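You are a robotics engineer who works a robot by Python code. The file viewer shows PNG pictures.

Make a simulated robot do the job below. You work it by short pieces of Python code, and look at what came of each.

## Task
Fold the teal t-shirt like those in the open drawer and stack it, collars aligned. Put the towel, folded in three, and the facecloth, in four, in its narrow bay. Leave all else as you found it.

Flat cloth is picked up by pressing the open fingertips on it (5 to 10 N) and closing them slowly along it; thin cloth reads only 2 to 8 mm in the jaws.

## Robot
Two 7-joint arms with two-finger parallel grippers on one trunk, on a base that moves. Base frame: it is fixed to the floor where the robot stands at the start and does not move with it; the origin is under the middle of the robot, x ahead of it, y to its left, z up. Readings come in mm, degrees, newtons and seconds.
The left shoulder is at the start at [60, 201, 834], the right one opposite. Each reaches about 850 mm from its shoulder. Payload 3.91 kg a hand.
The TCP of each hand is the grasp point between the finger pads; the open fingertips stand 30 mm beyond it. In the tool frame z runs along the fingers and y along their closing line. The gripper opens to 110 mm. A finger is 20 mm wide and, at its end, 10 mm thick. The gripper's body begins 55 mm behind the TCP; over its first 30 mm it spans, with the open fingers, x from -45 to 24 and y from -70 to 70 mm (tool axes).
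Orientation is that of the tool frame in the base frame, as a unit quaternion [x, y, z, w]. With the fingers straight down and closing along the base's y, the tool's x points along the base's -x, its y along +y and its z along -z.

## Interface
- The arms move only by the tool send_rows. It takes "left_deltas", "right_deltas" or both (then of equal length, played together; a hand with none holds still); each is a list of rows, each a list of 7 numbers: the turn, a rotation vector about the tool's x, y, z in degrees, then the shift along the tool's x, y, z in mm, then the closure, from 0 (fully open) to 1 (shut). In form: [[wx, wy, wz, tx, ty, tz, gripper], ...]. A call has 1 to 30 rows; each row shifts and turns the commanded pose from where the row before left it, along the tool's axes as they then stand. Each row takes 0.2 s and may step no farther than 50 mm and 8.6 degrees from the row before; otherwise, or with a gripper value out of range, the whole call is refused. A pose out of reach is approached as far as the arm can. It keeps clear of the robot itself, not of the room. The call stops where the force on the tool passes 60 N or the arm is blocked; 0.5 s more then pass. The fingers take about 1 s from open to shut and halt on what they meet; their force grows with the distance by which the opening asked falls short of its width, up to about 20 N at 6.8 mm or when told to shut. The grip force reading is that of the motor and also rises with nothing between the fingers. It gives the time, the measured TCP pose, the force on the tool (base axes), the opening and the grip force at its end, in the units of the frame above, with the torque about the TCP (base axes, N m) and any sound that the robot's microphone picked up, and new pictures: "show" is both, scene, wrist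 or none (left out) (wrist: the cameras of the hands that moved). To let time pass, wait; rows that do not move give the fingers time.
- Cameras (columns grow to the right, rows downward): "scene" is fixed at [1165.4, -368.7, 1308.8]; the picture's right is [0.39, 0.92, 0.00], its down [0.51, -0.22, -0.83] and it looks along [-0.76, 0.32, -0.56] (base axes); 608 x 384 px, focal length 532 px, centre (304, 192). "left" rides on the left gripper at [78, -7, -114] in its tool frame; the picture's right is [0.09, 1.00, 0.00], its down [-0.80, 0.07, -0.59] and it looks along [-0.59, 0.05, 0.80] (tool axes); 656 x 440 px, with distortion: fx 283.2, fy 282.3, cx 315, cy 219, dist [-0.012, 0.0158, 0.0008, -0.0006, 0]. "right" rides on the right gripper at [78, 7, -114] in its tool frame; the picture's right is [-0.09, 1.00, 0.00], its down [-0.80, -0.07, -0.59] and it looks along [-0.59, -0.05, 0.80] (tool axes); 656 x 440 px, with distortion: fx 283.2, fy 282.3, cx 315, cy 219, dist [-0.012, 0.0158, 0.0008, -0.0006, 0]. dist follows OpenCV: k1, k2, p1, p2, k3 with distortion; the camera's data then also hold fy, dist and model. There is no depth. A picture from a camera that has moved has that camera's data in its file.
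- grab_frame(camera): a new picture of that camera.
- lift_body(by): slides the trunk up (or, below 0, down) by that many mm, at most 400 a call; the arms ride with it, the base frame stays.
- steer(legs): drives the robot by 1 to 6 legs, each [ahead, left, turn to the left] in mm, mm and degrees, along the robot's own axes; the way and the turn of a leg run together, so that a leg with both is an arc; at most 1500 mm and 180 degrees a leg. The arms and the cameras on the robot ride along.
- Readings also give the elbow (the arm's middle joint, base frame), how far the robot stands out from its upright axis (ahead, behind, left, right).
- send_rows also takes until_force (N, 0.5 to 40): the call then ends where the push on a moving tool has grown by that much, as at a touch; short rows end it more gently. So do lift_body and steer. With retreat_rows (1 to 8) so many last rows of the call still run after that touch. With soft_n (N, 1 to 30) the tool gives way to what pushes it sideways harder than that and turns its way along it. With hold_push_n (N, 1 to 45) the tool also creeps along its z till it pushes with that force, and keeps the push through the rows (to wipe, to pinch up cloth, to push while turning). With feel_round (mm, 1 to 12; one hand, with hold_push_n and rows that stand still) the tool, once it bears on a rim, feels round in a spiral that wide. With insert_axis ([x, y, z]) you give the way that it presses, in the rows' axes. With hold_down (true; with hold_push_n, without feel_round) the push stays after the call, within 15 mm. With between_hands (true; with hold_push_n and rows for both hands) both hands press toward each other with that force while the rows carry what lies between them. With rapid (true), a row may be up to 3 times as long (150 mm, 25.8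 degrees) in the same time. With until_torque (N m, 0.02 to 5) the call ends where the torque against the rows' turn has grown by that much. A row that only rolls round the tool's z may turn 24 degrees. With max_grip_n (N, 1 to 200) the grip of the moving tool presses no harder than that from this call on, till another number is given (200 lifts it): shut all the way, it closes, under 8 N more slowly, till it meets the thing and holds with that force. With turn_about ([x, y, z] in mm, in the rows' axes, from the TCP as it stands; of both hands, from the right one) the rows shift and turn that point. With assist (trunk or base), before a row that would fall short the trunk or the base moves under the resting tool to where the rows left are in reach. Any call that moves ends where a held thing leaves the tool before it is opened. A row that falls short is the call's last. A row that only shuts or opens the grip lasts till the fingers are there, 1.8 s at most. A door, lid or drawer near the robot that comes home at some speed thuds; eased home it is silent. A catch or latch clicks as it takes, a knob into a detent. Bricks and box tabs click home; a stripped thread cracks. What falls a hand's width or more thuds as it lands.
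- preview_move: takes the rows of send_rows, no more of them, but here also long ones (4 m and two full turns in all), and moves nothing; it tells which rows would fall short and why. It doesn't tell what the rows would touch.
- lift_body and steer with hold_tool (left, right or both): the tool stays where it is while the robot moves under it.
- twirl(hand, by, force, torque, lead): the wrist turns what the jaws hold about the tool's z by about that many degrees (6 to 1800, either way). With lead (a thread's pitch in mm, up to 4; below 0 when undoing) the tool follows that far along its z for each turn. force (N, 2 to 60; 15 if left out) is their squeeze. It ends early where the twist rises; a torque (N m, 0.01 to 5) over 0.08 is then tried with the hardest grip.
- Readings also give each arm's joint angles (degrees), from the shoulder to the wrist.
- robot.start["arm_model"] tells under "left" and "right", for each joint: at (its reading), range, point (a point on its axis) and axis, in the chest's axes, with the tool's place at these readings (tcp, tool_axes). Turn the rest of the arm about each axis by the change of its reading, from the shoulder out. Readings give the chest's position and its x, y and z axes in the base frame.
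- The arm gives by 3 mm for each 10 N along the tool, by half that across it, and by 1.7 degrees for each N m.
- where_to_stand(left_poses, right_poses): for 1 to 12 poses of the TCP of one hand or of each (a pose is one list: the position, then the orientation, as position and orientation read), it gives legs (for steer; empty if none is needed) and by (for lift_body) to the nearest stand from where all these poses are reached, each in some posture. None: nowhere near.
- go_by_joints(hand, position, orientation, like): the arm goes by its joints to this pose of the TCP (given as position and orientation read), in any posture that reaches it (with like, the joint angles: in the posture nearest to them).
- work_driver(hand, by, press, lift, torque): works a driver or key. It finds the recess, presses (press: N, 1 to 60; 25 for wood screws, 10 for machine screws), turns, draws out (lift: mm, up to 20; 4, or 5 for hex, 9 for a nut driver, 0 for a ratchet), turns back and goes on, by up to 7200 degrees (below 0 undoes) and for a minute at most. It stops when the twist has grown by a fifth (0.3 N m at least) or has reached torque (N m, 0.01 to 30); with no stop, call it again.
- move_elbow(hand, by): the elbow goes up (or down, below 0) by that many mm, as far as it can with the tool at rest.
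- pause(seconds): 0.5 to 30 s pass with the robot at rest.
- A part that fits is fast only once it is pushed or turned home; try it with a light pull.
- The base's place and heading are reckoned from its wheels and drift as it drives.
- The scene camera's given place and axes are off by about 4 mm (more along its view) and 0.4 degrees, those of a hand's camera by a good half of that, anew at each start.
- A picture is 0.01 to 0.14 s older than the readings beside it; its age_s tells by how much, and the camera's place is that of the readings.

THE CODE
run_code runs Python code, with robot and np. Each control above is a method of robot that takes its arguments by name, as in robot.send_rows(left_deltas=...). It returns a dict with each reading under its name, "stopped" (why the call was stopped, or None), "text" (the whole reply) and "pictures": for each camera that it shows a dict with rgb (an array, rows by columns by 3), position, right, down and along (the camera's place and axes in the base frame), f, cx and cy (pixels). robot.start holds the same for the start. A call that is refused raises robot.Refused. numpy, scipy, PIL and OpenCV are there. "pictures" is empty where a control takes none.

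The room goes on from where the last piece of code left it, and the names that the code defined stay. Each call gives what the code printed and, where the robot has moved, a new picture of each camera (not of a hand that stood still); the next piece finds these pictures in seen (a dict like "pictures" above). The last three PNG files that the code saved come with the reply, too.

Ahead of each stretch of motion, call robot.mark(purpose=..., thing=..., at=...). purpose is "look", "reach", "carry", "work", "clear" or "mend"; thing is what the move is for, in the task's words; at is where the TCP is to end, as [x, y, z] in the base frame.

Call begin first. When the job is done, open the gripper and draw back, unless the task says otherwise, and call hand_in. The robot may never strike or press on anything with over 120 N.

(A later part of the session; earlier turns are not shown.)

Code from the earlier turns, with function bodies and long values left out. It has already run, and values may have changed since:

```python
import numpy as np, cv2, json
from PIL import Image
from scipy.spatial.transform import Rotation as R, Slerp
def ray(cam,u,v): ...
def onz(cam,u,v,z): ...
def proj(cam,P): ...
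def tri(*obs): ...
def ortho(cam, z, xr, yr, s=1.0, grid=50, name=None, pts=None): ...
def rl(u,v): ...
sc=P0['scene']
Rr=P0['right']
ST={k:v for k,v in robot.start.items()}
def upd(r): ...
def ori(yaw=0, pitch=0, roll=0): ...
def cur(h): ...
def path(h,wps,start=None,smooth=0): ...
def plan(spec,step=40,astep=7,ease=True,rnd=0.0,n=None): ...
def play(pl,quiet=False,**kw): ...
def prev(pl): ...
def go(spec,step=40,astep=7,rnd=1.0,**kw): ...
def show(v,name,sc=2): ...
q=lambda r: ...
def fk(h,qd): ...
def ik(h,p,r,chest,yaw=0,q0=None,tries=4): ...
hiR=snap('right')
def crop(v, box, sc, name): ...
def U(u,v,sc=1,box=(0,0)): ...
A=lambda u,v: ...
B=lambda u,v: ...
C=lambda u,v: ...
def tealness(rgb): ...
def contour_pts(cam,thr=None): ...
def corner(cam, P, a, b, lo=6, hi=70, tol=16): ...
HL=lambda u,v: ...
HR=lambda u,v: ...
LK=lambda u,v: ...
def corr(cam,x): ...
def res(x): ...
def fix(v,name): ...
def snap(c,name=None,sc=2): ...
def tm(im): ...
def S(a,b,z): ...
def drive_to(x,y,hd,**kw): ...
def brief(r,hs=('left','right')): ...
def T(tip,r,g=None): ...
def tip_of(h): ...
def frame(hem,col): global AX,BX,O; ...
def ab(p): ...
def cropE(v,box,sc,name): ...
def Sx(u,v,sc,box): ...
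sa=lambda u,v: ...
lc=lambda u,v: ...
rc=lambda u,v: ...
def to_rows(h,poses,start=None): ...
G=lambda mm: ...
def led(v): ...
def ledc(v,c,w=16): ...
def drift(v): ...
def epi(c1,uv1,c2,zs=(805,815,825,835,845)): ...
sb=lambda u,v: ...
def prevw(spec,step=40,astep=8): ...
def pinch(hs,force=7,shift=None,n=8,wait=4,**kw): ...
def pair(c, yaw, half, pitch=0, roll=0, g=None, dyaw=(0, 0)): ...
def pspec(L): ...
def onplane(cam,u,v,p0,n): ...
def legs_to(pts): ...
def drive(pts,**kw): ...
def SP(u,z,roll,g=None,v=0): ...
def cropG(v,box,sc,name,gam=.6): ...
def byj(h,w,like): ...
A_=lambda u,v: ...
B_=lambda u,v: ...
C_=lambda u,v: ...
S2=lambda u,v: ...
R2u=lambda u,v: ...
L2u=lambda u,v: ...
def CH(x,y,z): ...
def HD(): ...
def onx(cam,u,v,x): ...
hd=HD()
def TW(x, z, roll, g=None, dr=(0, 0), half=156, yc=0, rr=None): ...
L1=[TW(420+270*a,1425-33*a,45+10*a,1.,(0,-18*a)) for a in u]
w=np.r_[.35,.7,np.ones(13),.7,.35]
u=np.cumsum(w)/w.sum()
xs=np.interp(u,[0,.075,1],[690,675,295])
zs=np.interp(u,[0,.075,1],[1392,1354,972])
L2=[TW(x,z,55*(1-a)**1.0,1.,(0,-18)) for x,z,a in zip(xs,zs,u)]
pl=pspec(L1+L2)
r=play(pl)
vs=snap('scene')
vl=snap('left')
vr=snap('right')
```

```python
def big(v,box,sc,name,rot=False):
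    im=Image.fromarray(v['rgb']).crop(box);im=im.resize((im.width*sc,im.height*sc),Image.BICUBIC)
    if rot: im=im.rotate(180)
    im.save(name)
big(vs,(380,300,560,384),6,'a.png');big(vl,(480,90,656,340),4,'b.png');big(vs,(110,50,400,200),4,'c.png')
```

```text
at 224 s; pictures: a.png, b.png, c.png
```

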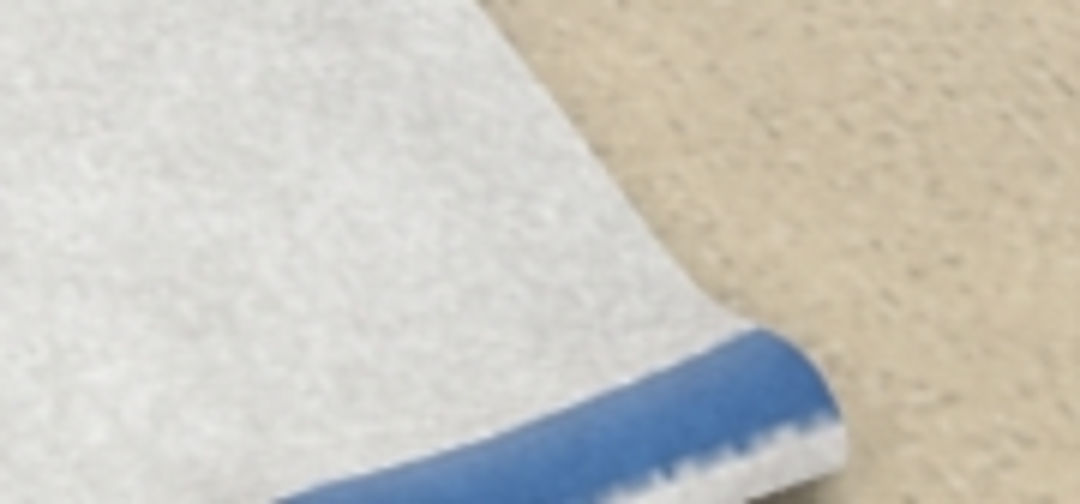

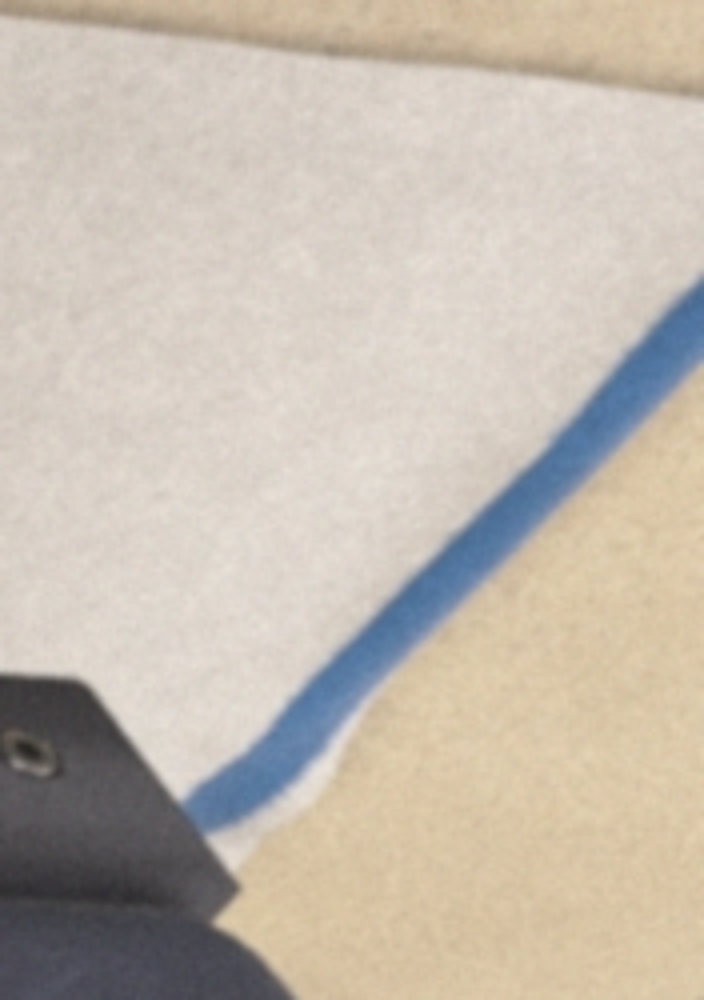

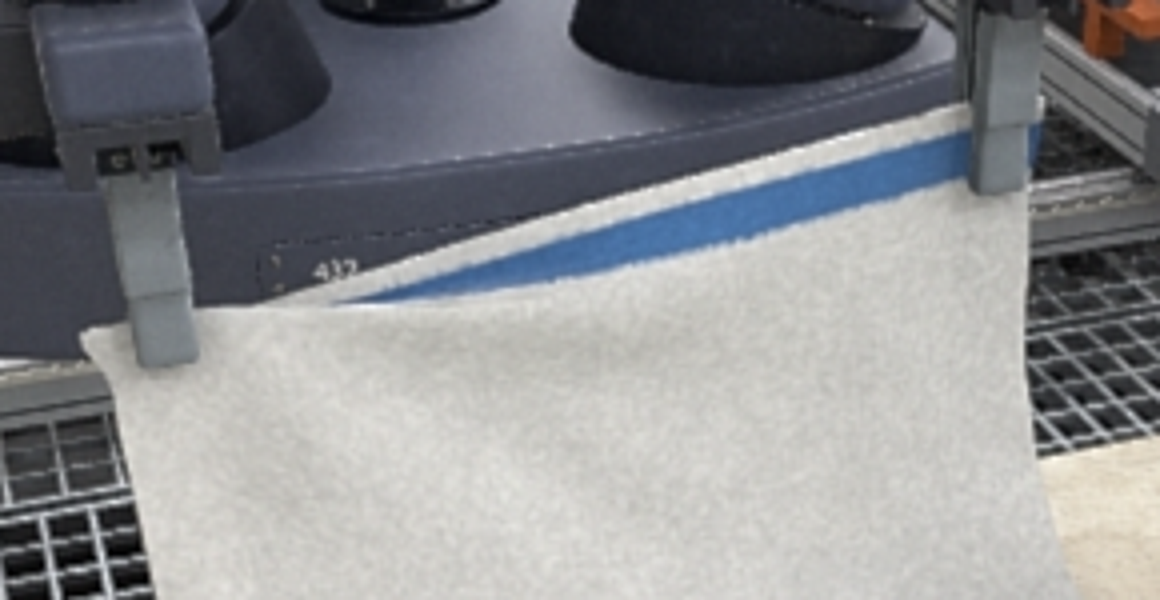

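```python
def toC(p):
    c_=np.array(ST['chest position']);d=R.from_euler('z',-HD(),degrees=True).apply(np.array(p,float)-c_);return np.array([d[0],d[1],p[2]]).round(1)
for h,uv in (('left',(358.3,97.8)),('right',(151.5,141))):
    p=tip_of(h)+[11,0,0];print(h,proj(vs,p).round(1),uv)
# middle stripe at the left edge: scene & left camera; at the right edge: scene & right camera
print('mid L',tri((vs,402,231),(vl,449,92)),toC(onz(vl,449,92,803)),toC(onz(vs,402,231,803)))
print('mid R',tri((vs,166.5,279),(vr,436,116)),toC(onz(vr,436,116,803)),toC(onz(vs,166.5,279,803)))
for uv in [(654,168),(600,230),(560,272),(535,292),(560,288)]: print(uv,toC(onz(vl,*uv,815)),toC(onz(vl,*uv,803)))
for uv in [(506,355),(520,369),(520,378),(497,348)]: print(uv,toC(onz(vs,*uv,820)),toC(onz(vs,*uv,803)))
```

```text
left [[364.3  96. ]] (358.3, 97.8)
right [[158.6 140.7]] (151.5, 141)
mid L (array([635.4,  32.7, 798.7]), [3.1, 3.1]) [431.9 178.2 803. ] [435.5 168.7 803. ]
mid R (array([ 611.8, -319.8,  806.2]), [4.6, 4.6]) [ 422.3 -174.6  803. ] [ 414.6 -182.5  803. ]
(654, 168) [691.1 119.2 815. ] [707.2 114.6 803. ]
(600, 230) [695.5  26.8 815. ] [711.7  18.6 803. ]
(560, 272) [692.4 -57.1 815. ] [708.5 -68.6 803. ]
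(535, 292) [ 680.6 -106.1  815. ] [ 696.2 -119.6  803. ]
(560, 288) [714.8 -92.7 815. ] [ 731.8 -105.7  803. ]
(506, 355) [692.3 151.8 820. ] [682.4 164.3 803. ]
(520, 369) [713.2 153.7 820. ] [704.  166.4 803. ]
(520, 378) [722.6 145.9 820. ] [713.8 158.2 803. ]
(497, 348) [680.6 148.6 820. ] [670.3 161.1 803. ]
at 224 s; pictures: none, as the robot has not moved
```

```python
w=TW(290,1090,0,1.,(0,-40),half=154.5)
robot.mark(purpose='mend',thing='towel',at=list(map(float,w[0][0])))
r=go(pspec([w]),step=20)
vs=snap('scene');vl=snap('left');vr=snap('right')
def orthoC(cam,z,xr,yr,s=1.0,name=None,off=(0,0,0)):
    c_=np.array(ST['chest position']);Rc=R.from_euler('z',-HD(),degrees=True)
    c2=dict(cam);c2['position']=Rc.apply(np.array(cam['position'])+off-[c_[0],c_[1],0])
    for k in('right','down','along'): c2[k]=Rc.apply(np.array(cam[k],float))
    return ortho(c2,z,xr,yr,s=s,name=name)
SO=np.array([0,8.5,0])
a=orthoC(vs,803,(250,800),(-250,250),1.3,off=SO);b=orthoC(vl,803,(250,800),(-250,250),1.3)
Image.fromarray(np.hstack([a,b])).save('a.png')
```

```text
t 226.6 stopped: None
  left [493.3, 17.2, 1118.8] F [0.5, -1.6, -1.1] M [0.06, 0.01, 0.01] gap 3.3 gf 19.9 J [63, 16, 100, 123, -32, 76, -39]
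  right [482.1, -291.7, 1079.8] F [0.2, 1.3, -0.3] M [0.06, -0.07, -0.02] gap 4.8 gf 20.0 J [-37, 2, -14, 128, -21, 59, 126]
at 227 s; pictures: scene, right, left, a.png
```

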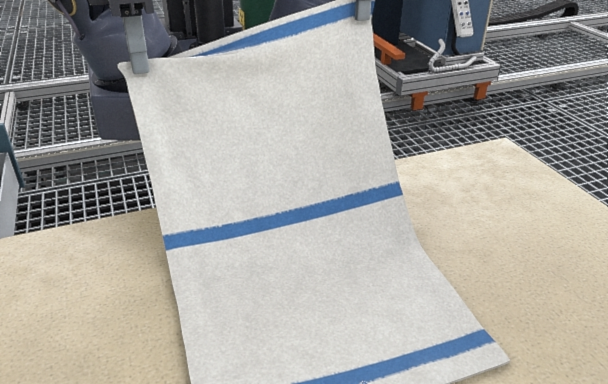

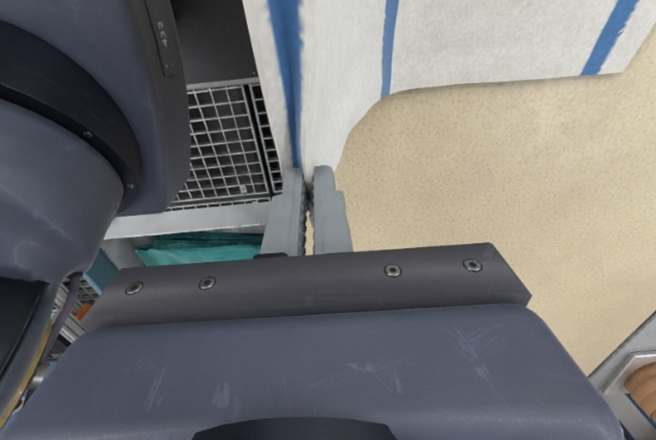

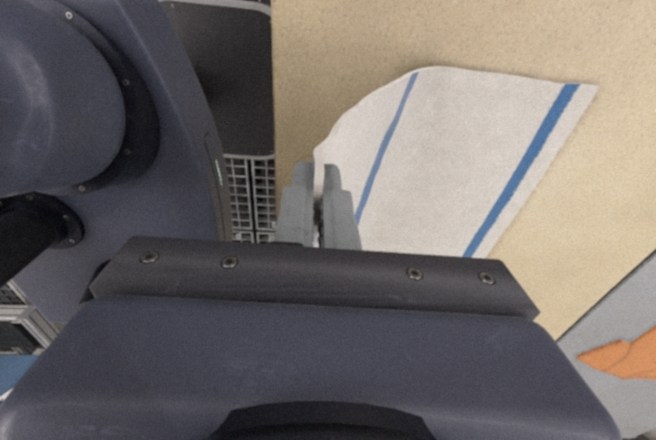

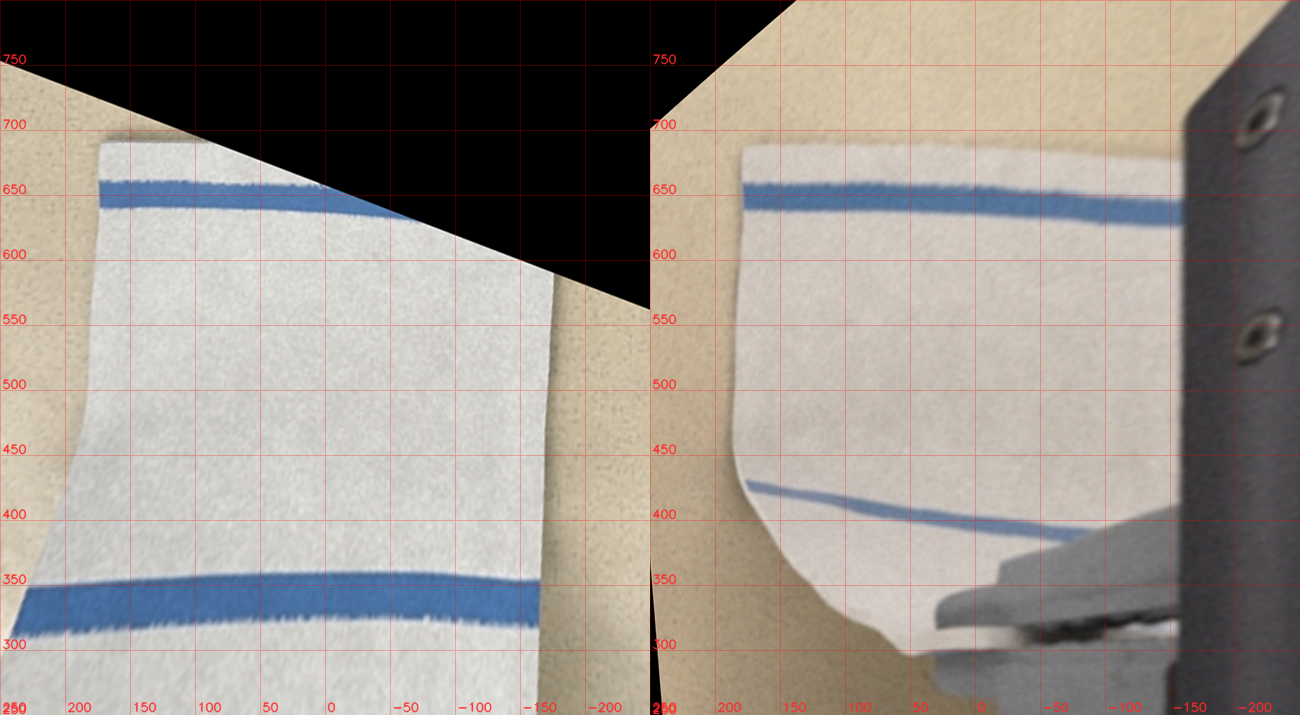

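```python
vs2=dict(vs);vs2['position']=np.array(vs['position'])+SO
pL,e=tri((vs2,401,188.5),(vl,415,73));print(toC(pL),e,toC(tip_of('left')),np.linalg.norm((pL-tip_of('left'))[[0,2]]))
pR,e=tri((vs2,164.5,242.5),(vr,385,96));print(toC(pR),e,toC(tip_of('right')),np.linalg.norm((pR-tip_of('right'))[[0,2]]))
print(toC(onz(vr,621,72,803)),toC(onz(vl,598,85,803)),toC(onz(vr,590,74,803)),toC(onz(vl,571,84,803)))
b=orthoC(vr,803,(250,800),(-250,250),1.3,'a.png');big(vs,(100,0,400,130),4,'c.png');big(vr,(220,0,420,230),4,'b.png')
```

```text
[407.8 183.2 862.1] [0.8, 0.8] [ 291.1  154.6 1088.8] 255.39434625830017
[ 377.8 -165.4  835.8] [0.8, 0.8] [ 290.1 -154.5 1049.8] 231.10611524713218
[ 674.3 -173.4  803. ] [684.9 178.6 803. ] [ 638.5 -171.4  803. ] [647.5 177.5 803. ]
at 227 s; pictures: a.png, c.png, b.png
```

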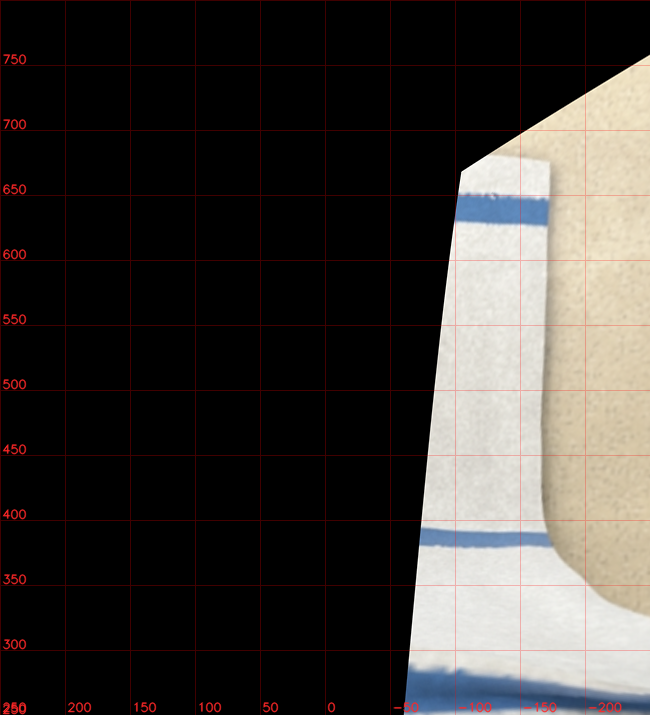

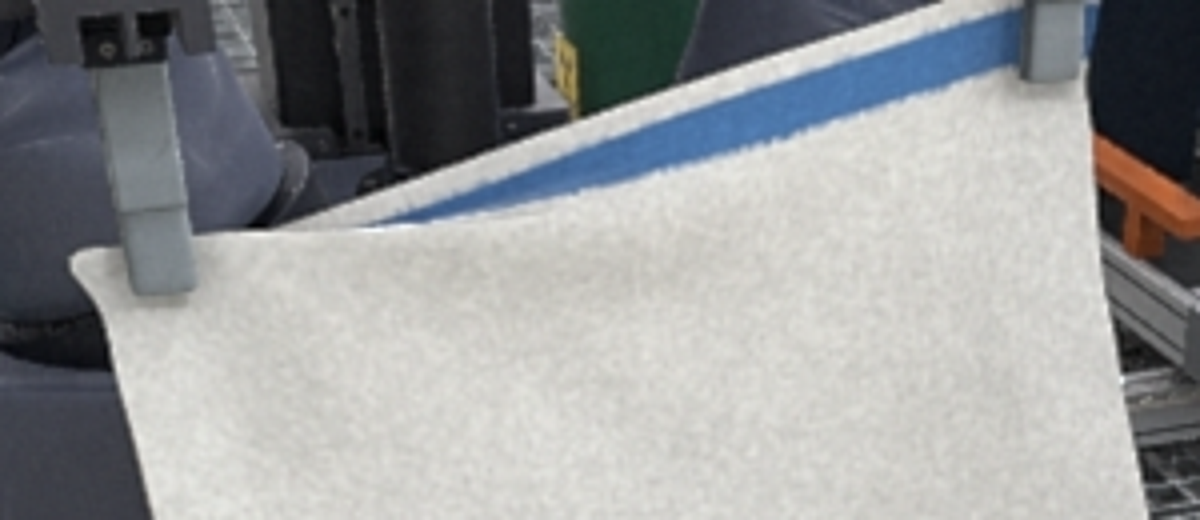

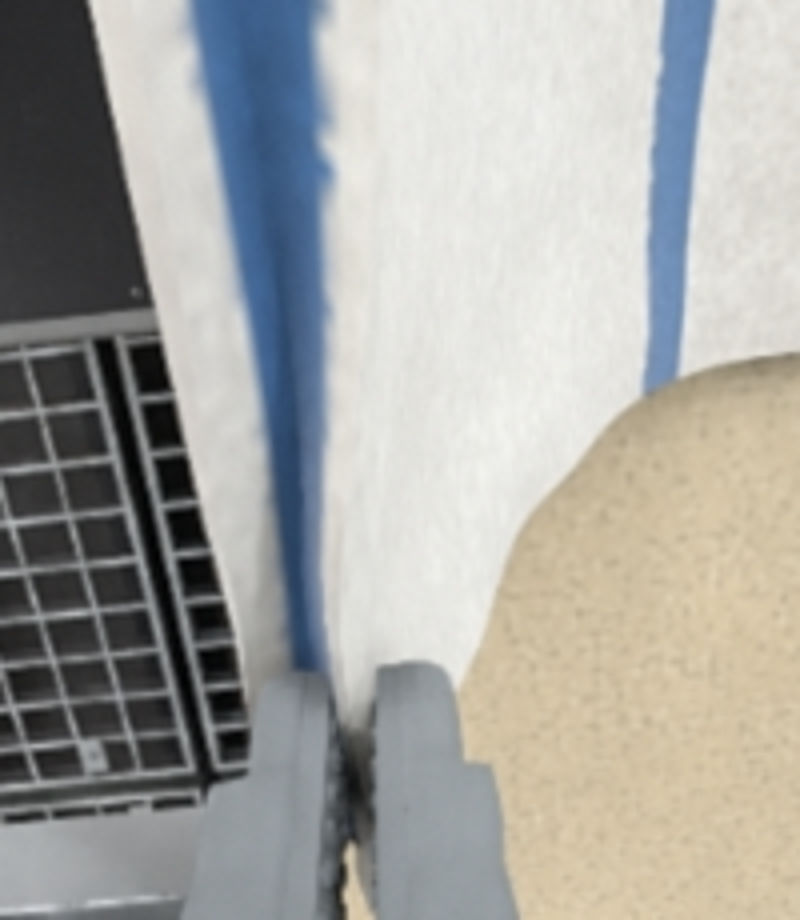

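```python
def W2(l,r_,roll,g=None,rr=None): return (T(CH(*l),ori(hd-90,0,roll),g),T(CH(*r_),ori(hd-90,0,roll if rr is None else rr),g))
fold=pspec([W2((274,169,952),(266,-140,928),-6,1.),W2((406,167,821),(371,-141.5,822),-10,1.)])
if prevw(fold):
    robot.mark(purpose='work',thing='towel',at=list(map(float,fold['left'][-1][0])))
    r=go(fold,step=24,rnd=0.6)
    print(toC(tip_of('left')),toC(tip_of('right')),r['left_elbow'],r['right_elbow'])
    vs=snap('scene');vl=snap('left');vr=snap('right')
    a=orthoC(vs,806,(200,750),(-250,250),1.5,'a.png',off=SO)
```

```text
every row is in reach
t 231.1 stopped: None
  left [613.2, 26.1, 851.3] F [-0.1, -0.8, -0.1] M [0.01, -0.03, 0.0] gap 3.3 gf 20.1 J [30, 62, 43, 106, -70, 63, -34]
  right [567.9, -281.5, 851.8] F [0.2, 0.6, 1.1] M [0.03, -0.04, -0.02] gap 4.8 gf 19.6 J [-15, 52, -12, 112, -17, 30, 114]
[403.9 167.4 821.8] [ 368.8 -141.4  822.3] [527.0, 259.0, 1220.0] [505.0, -347.0, 1345.0]
at 231 s; pictures: scene, right, left, a.png
```

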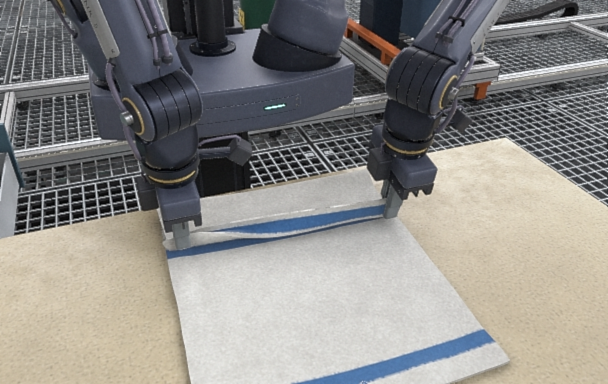

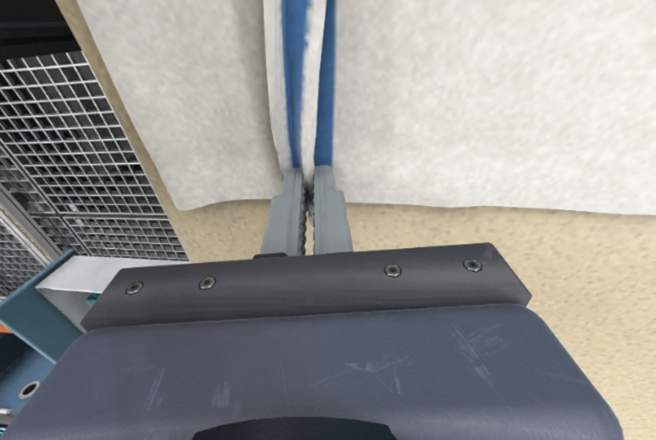

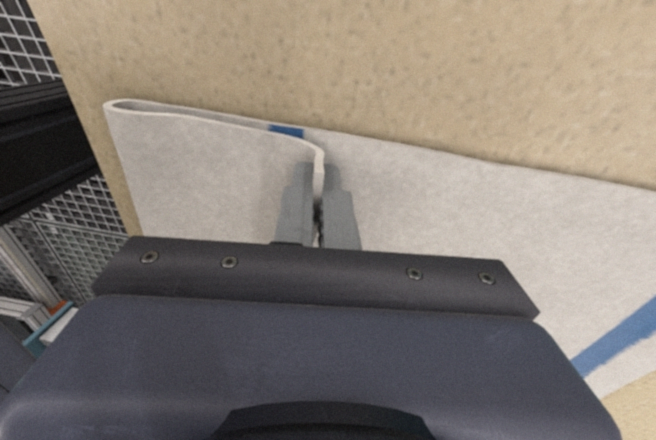

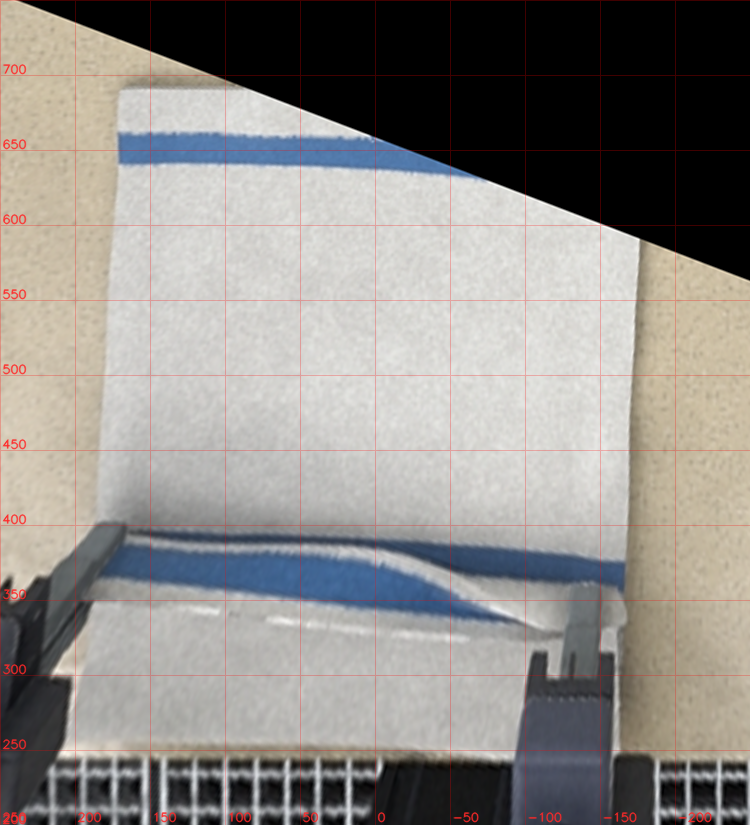

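```python
print('fold L',toC(onz(vl,104,104,806)),'R',toC(onz(vr,175,208,806)))
g46=G(46)
rel=pspec([W2((426,167,819),(391,-141.5,819),-3,g46)])
sw=pspec([W2((530,164,818),(505,-145,817.5),0,g46),W2((656,158,824),(645,-153,824),0,g46)])
robot.mark(purpose='clear',thing='towel',at=list(map(float,sw['left'][0][0])))
p1=plan(rel,n=5,ease=False)
r=play(p1,quiet=True)
robot.mark(purpose='reach',thing='towel',at=list(map(float,sw['left'][-1][0])))
r=go(sw,step=26)
print(toC(tip_of('left')),toC(tip_of('right')),r['left_elbow'],r['right_elbow'])
vs=snap('scene');vl=snap('left');vr=snap('right')
a=orthoC(vs,808,(200,750),(-250,250),1.5,'a.png',off=SO)
```

```text
fold L [264.3 186.7 806. ] R [ 256.3 -174.4  806. ]
t 235.7 stopped: None
  left [859.8, 9.6, 853.5] F [0.1, -0.1, -0.2] M [0.01, 0.02, 0.01] gap 45.9 gf 0.1 J [13, 82, 45, 45, -69, 75, -64]
  right [838.3, -302.0, 854.7] F [0.2, 0.1, -0.3] M [0.01, 0.02, 0.0] gap 45.5 gf 0.0 J [-6, 74, -9, 50, -14, 58, 101]
[654.9 159.3 823.5] [ 644.  -152.9  824.7] [591.0, 149.0, 1144.0] [572.0, -343.0, 1225.0]
at 236 s; pictures: scene, right, left, a.png
```

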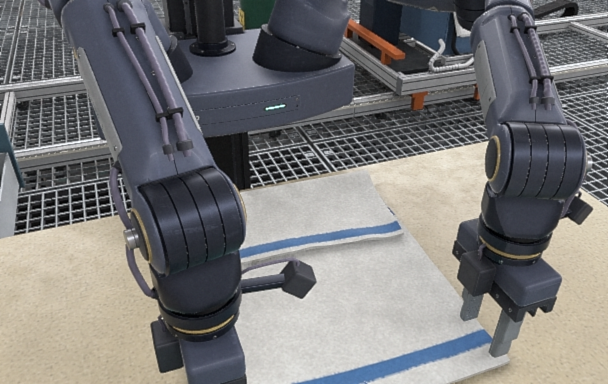

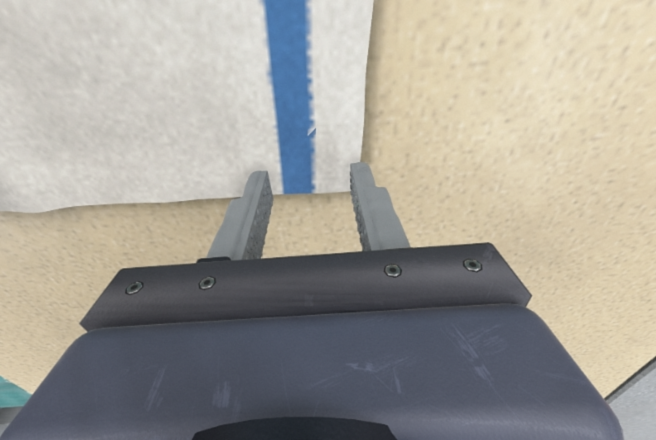

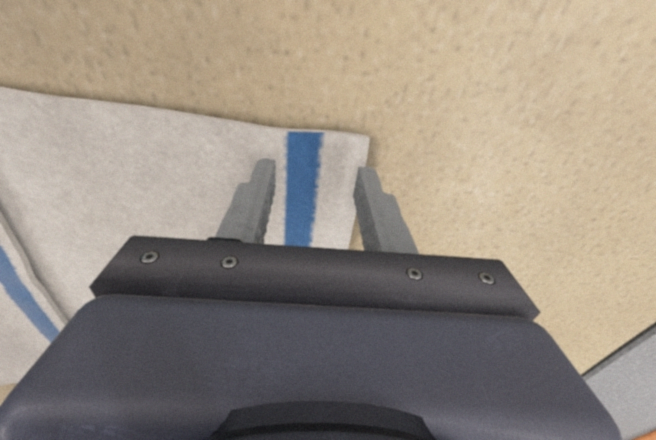

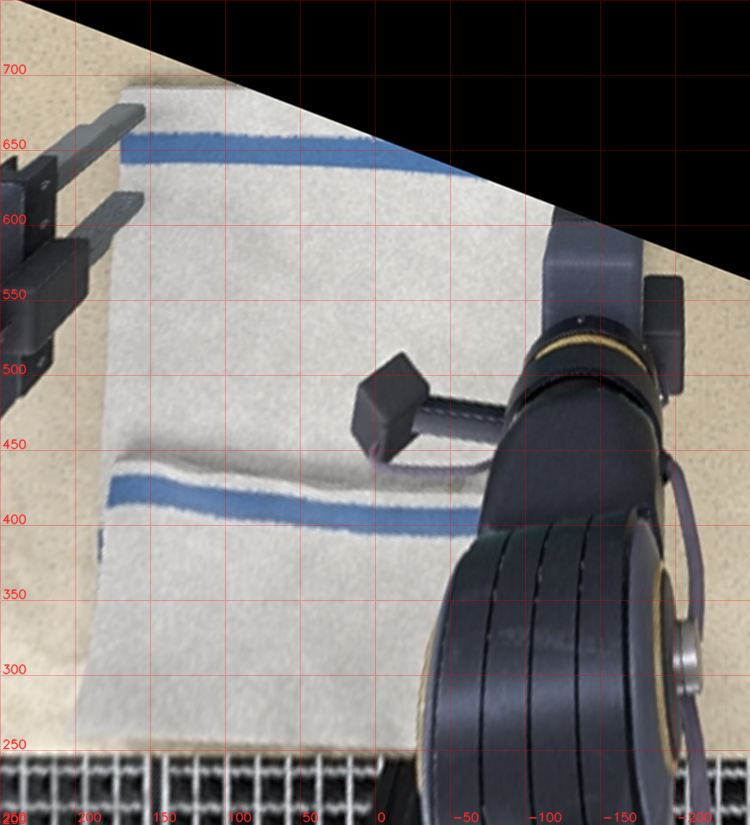

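```python
big(vs,(230,155,430,285),6,'a.png');big(vl,(0,180,140,400),4,'b.png')
print('B L',toC(onz(vl,369,135,804)),'B R',toC(onz(vr,360,194,804)),toC(onz(vr,372,10,804)))
```

```text
B L [684.4 180.4 804. ] B R [ 675.9 -177.   804. ] [681.1 -75.7 804. ]
at 236 s; pictures: a.png, b.png
```

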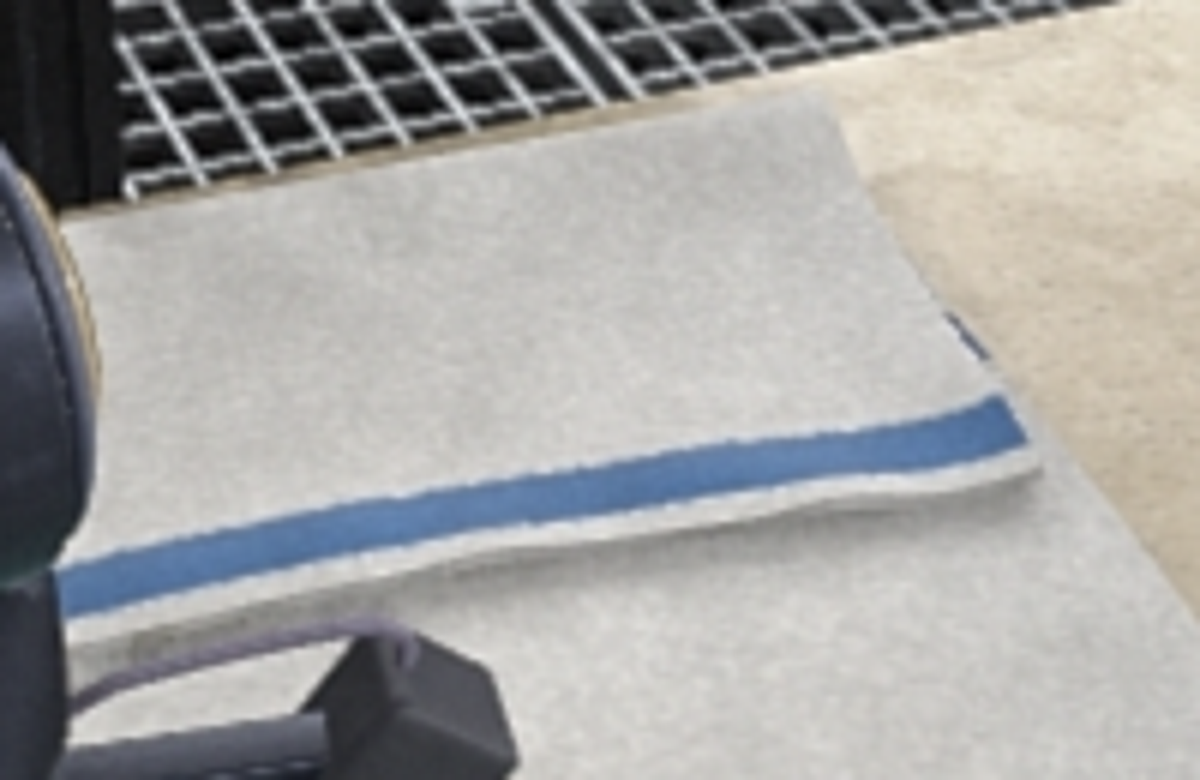

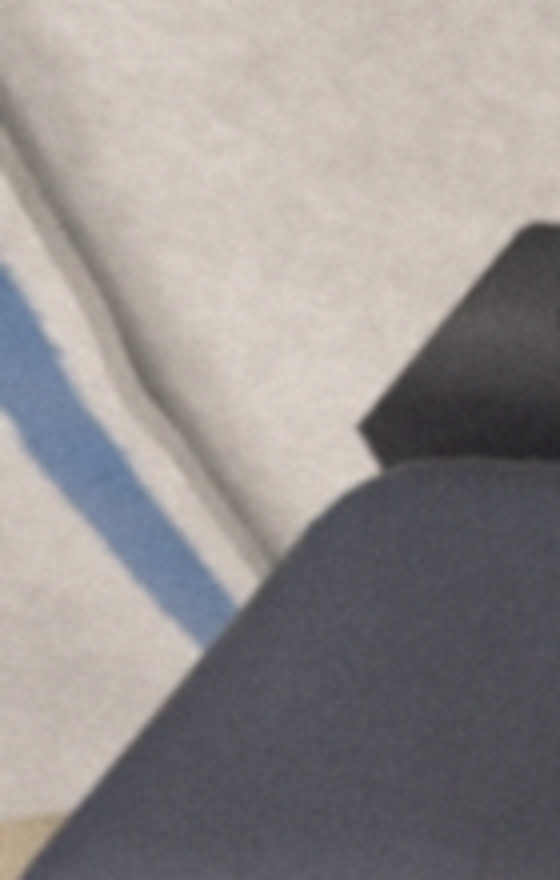

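```python
dn=pspec([W2((655.5,159,805.5),(646,-154,805.5),0,g46)])
robot.mark(purpose='reach',thing='towel',at=list(map(float,dn['left'][-1][0])))
r=play(plan(dn,n=2,ease=False))
ex=CH(1,0,0)-CH(0,0,0)
robot.mark(purpose='work',thing='towel',at=list(map(float,cur('left')[0]-21*ex)))
r=pinch(['left','right'],7,shift={'left':-21*ex,'right':-21*ex})
print(toC(tip_of('left')),toC(tip_of('right')))
```

```text
t 236.5 stopped: None
  left [860.7, 9.7, 836.0] F [0.5, -0.1, -0.3] M [0.02, 0.06, 0.01] gap 45.9 gf 0.0 J [14, 83, 44, 44, -69, 73, -64]
  right [840.1, -303.8, 835.6] F [0.2, 0.2, 0.5] M [-0.02, 0.0, 0.01] gap 45.5 gf 0.0 J [-5, 76, -9, 48, -14, 57, 100]
t 240.2 stopped: None
  left [840.2, 9.5, 833.9] F [2.5, -0.9, 6.7] M [-0.02, 0.02, 0.0] gap 6.7 gf 4.1 J [16, 80, 43, 53, -70, 70, -60]
  right [821.6, -302.1, 834.2] F [2.3, 1.1, 6.3] M [0.06, 0.0, 0.0] gap 6.7 gf 5.1 J [-6, 73, -9, 56, -14, 52, 102]
[636.5 158.2 803.9] [ 628.3 -153.5  804.2]
at 240 s; pictures: scene, right, left
```

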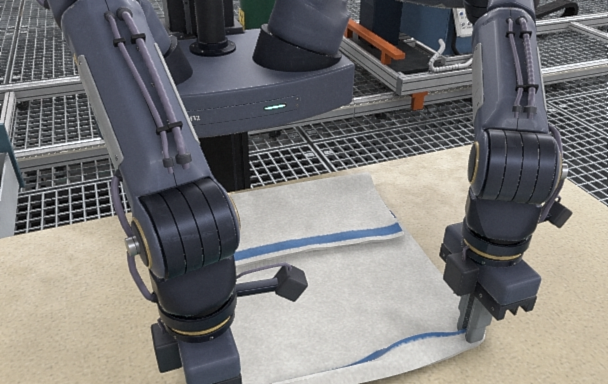

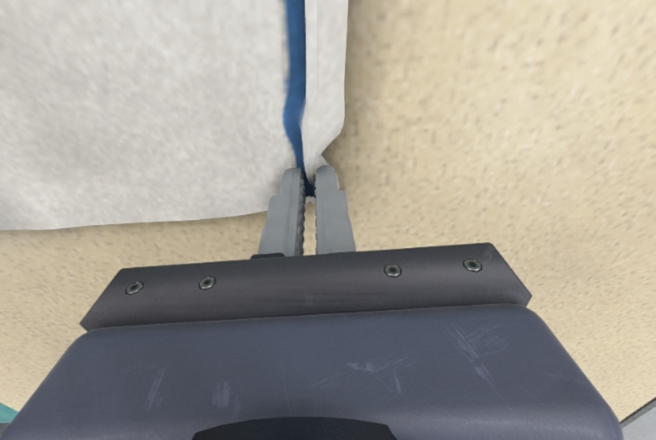

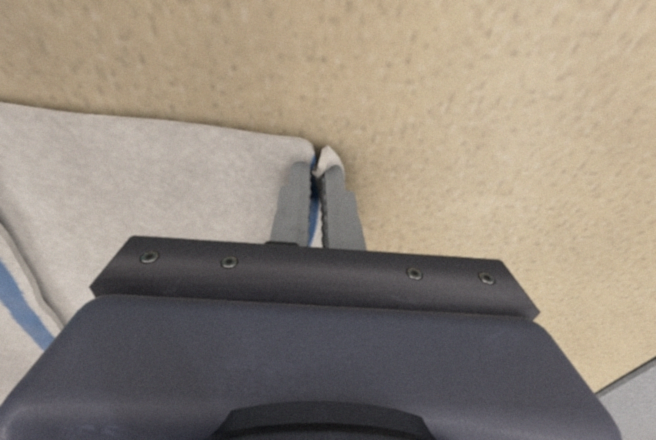

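```python
r=robot.grab_frame(camera='left');print(r['text'][:900])
vl=fix(r['pictures']['left'],'left');vr=snap('right');vs=snap('scene')
big(vl,(240,110,400,260),5,'a.png');big(vr,(240,90,400,260),5,'b.png');big(vs,(300,290,520,384),5,'c.png')
```

```text
taken
at 240 s; pictures: a.png, b.png, c.png
```

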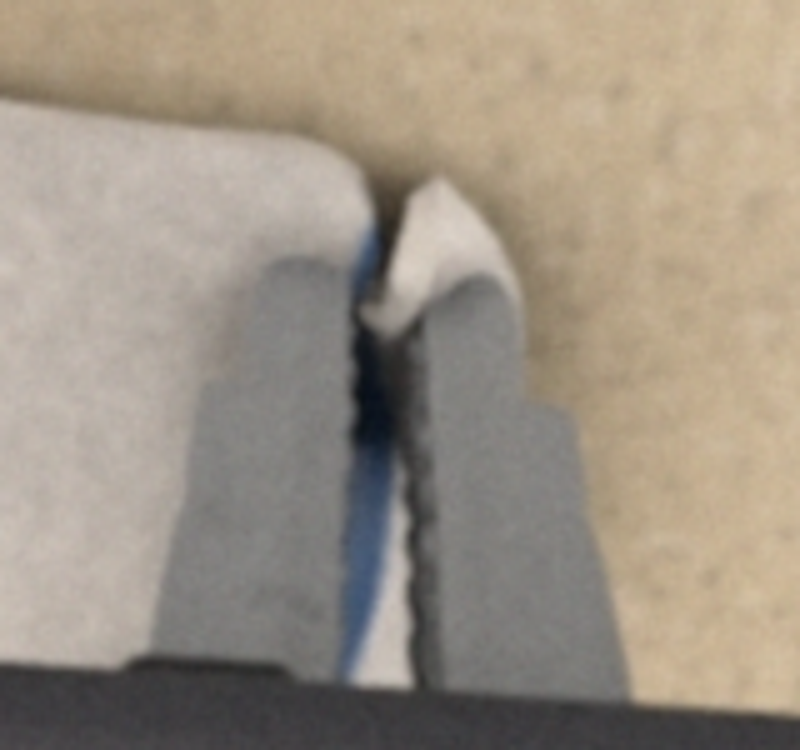

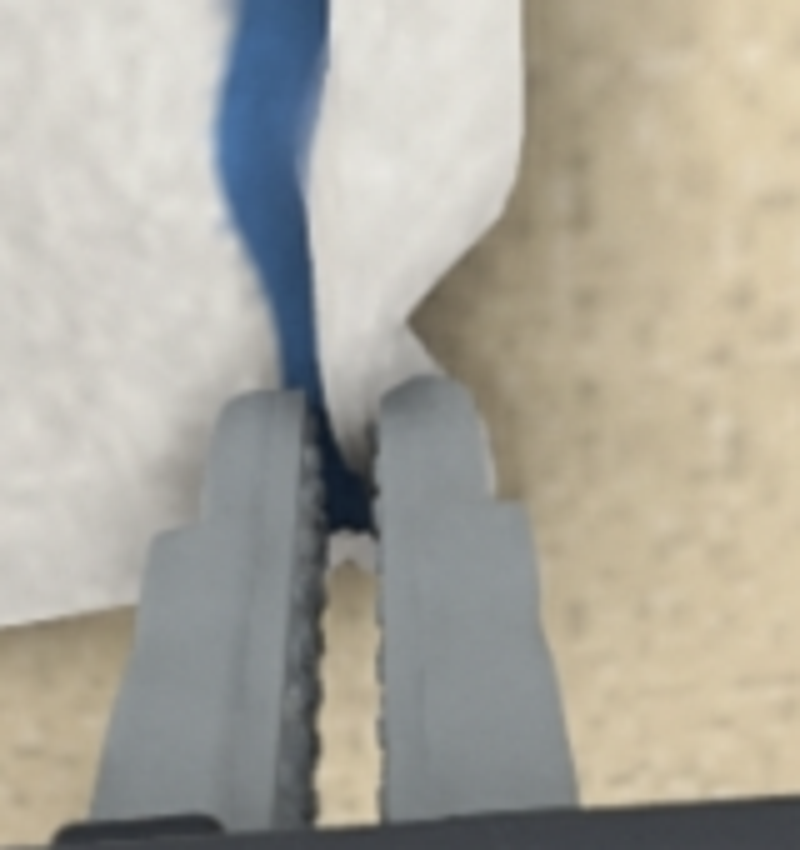

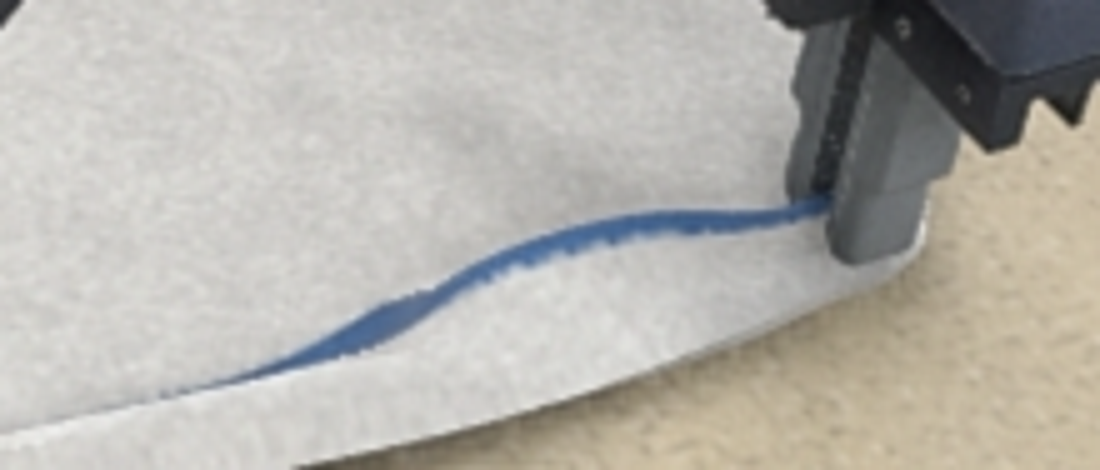

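```python
up=pspec([W2((630,158.5,818),(622,-153,818),0,1.),W2((522,161,926),(514,-150.5,926),0,1.)])
robot.mark(purpose='work',thing='towel',at=list(map(float,up['left'][-1][0])))
r=go(up,step=22,rnd=0.5)
ok=all(r[h+'_finger_gap']>2.5 and r[h+'_grip_force']>12 for h in('left','right')) and not r['stopped']
if ok:
    bx,by,bh=ST['robot x, y, heading']
    robot.mark(purpose='work',thing='towel',at=list(map(float,cur('left')[0]-90*ex)))
    r=drive([(bx-90*ex[0],by-90*ex[1],bh)])
hd=HD();print(hd,toC(tip_of('left')),toC(tip_of('right')))
vs=snap('scene');vl=snap('left');vr=snap('right')
```

```text
t 242.6 stopped: None
  left [725.5, 15.5, 953.1] F [0.4, -0.4, -0.7] M [0.0, 0.05, 0.01] gap 6.3 gf 3.0 J [24, 56, 48, 89, -64, 71, -44]
  right [706.4, -295.6, 952.6] F [0.3, 0.4, -0.4] M [0.03, 0.03, 0.0] gap 6.3 gf 3.3 J [-16, 46, -13, 90, -15, 48, 107]
-1.9026621997308555 [521.3 160.5 923.1] [ 512.6 -151.1  922.6]
at 243 s; pictures: scene, right, left
```

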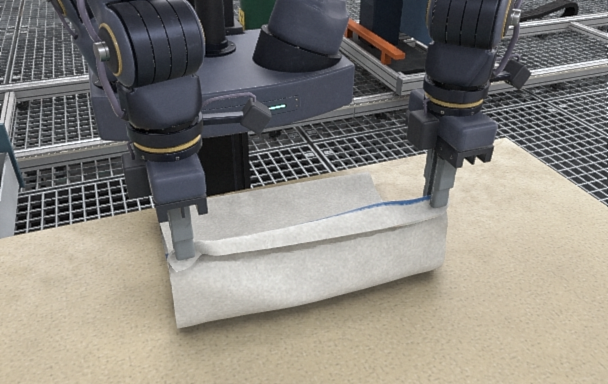

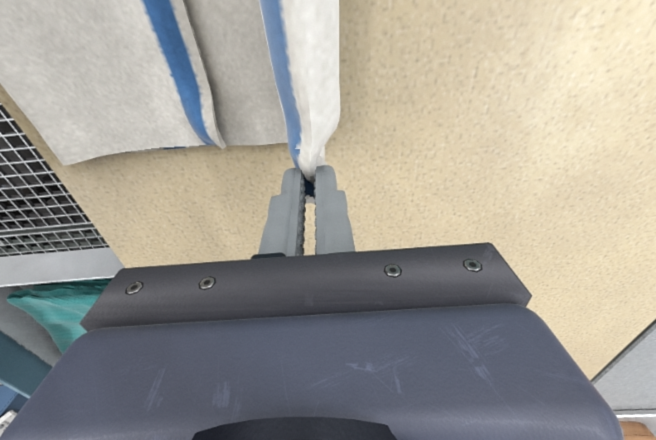

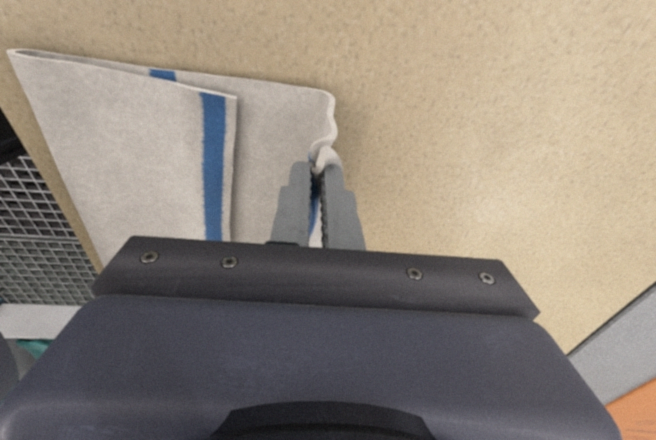

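```python
print('foldA L',toC(onz(vl,8,51,808)),'R',toC(onz(vr,64,165,808)),'Aedge',toC(onz(vl,238,97,812)),toC(onz(vr,225,146,810)))
bx,by,bh=ST['robot x, y, heading'];C0=CH(0,0,0)
robot.mark(purpose='work',thing='towel',at=list(map(float,cur('left')[0]-90*ex)))
r=drive([(bx-90*ex[0],by-90*ex[1],bh)])
hd=HD();print(hd,toC(tip_of('left')),toC(tip_of('right')),toC(C0))
vs=snap('scene');vl=snap('left');vr=snap('right')
```

```text
foldA L [275.5 188.9 808. ] R [ 263.6 -172.9  808. ] Aedge [453.3 172.9 812. ] [ 428.6 -167.4  810. ]
base [106.1, -127.7, -1.9]
t 244.3 stopped: None
  left [635.6, 18.3, 953.3] F [0.3, -0.2, -0.5] M [-0.03, 0.03, 0.01] gap 6.3 gf 4.0 J [24, 56, 48, 89, -64, 71, -44]
  right [616.6, -292.8, 952.8] F [0.2, 0.3, -0.2] M [0.05, 0.03, 0.02] gap 6.3 gf 3.7 J [-16, 46, -13, 90, -15, 48, 107]
-1.8852934287850105 [521.3 160.5 923.3] [ 512.6 -151.1  922.8] [89.9  0.4  0. ]
at 244 s; pictures: scene, right, left
```

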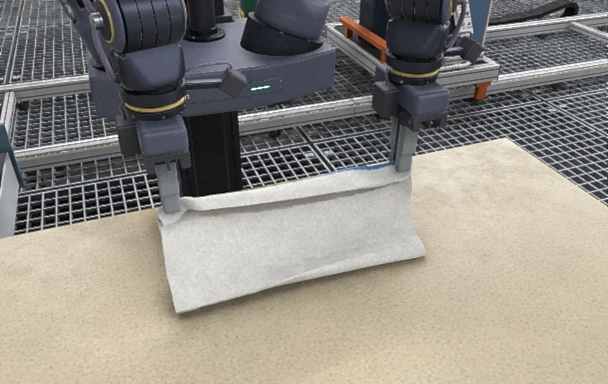

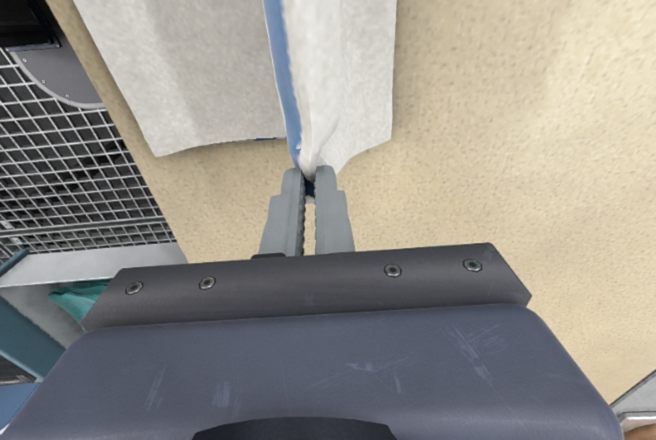

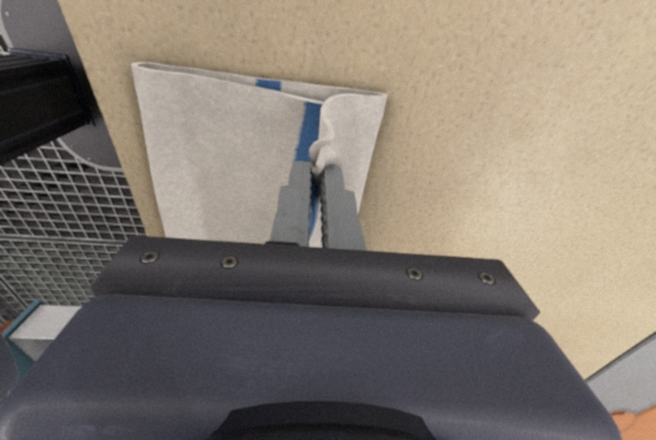

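```python
fL=toC(onz(vl,133,64,808));fR=toC(onz(vr,157,157,808));print(fL,fR,'B fold',toC(onz(vl,387,95,808)),toC(onz(vr,391,139,808)))
land=pspec([W2((fL[0]+50,164,828),(fR[0]+50,-148,828),4,1.)])
robot.mark(purpose='work',thing='towel',at=list(map(float,land['left'][-1][0])))
r=go(land,step=24)
print(toC(tip_of('left')),toC(tip_of('right')),r['left_elbow'],r['right_elbow'])
vs=snap('scene');vl=snap('left');vr=snap('right')
a=orthoC(vs,813,(300,650),(-250,250),2,'a.png',off=SO)
```

```text
[369.4 190.  808. ] [ 359.  -172.9  808. ] B fold [580.9 185.1 808. ] [ 585.9 -175.6  808. ]
t 246.5 stopped: None
  left [531.8, 24.8, 857.6] F [0.8, -0.5, -0.4] M [0.0, 0.06, 0.0] gap 6.3 gf 3.0 J [28, 56, 38, 115, -84, 51, -20]
  right [510.8, -286.0, 857.6] F [0.5, 0.4, -0.2] M [0.03, 0.03, 0.01] gap 6.3 gf 4.1 J [-22, 50, -21, 116, -18, 15, 116]
[419.6 163.3 827.7] [ 408.8 -148.1  827.7] [427.0, 255.0, 1255.0] [401.0, -317.0, 1359.0]
at 247 s; pictures: scene, right, left, a.png
```

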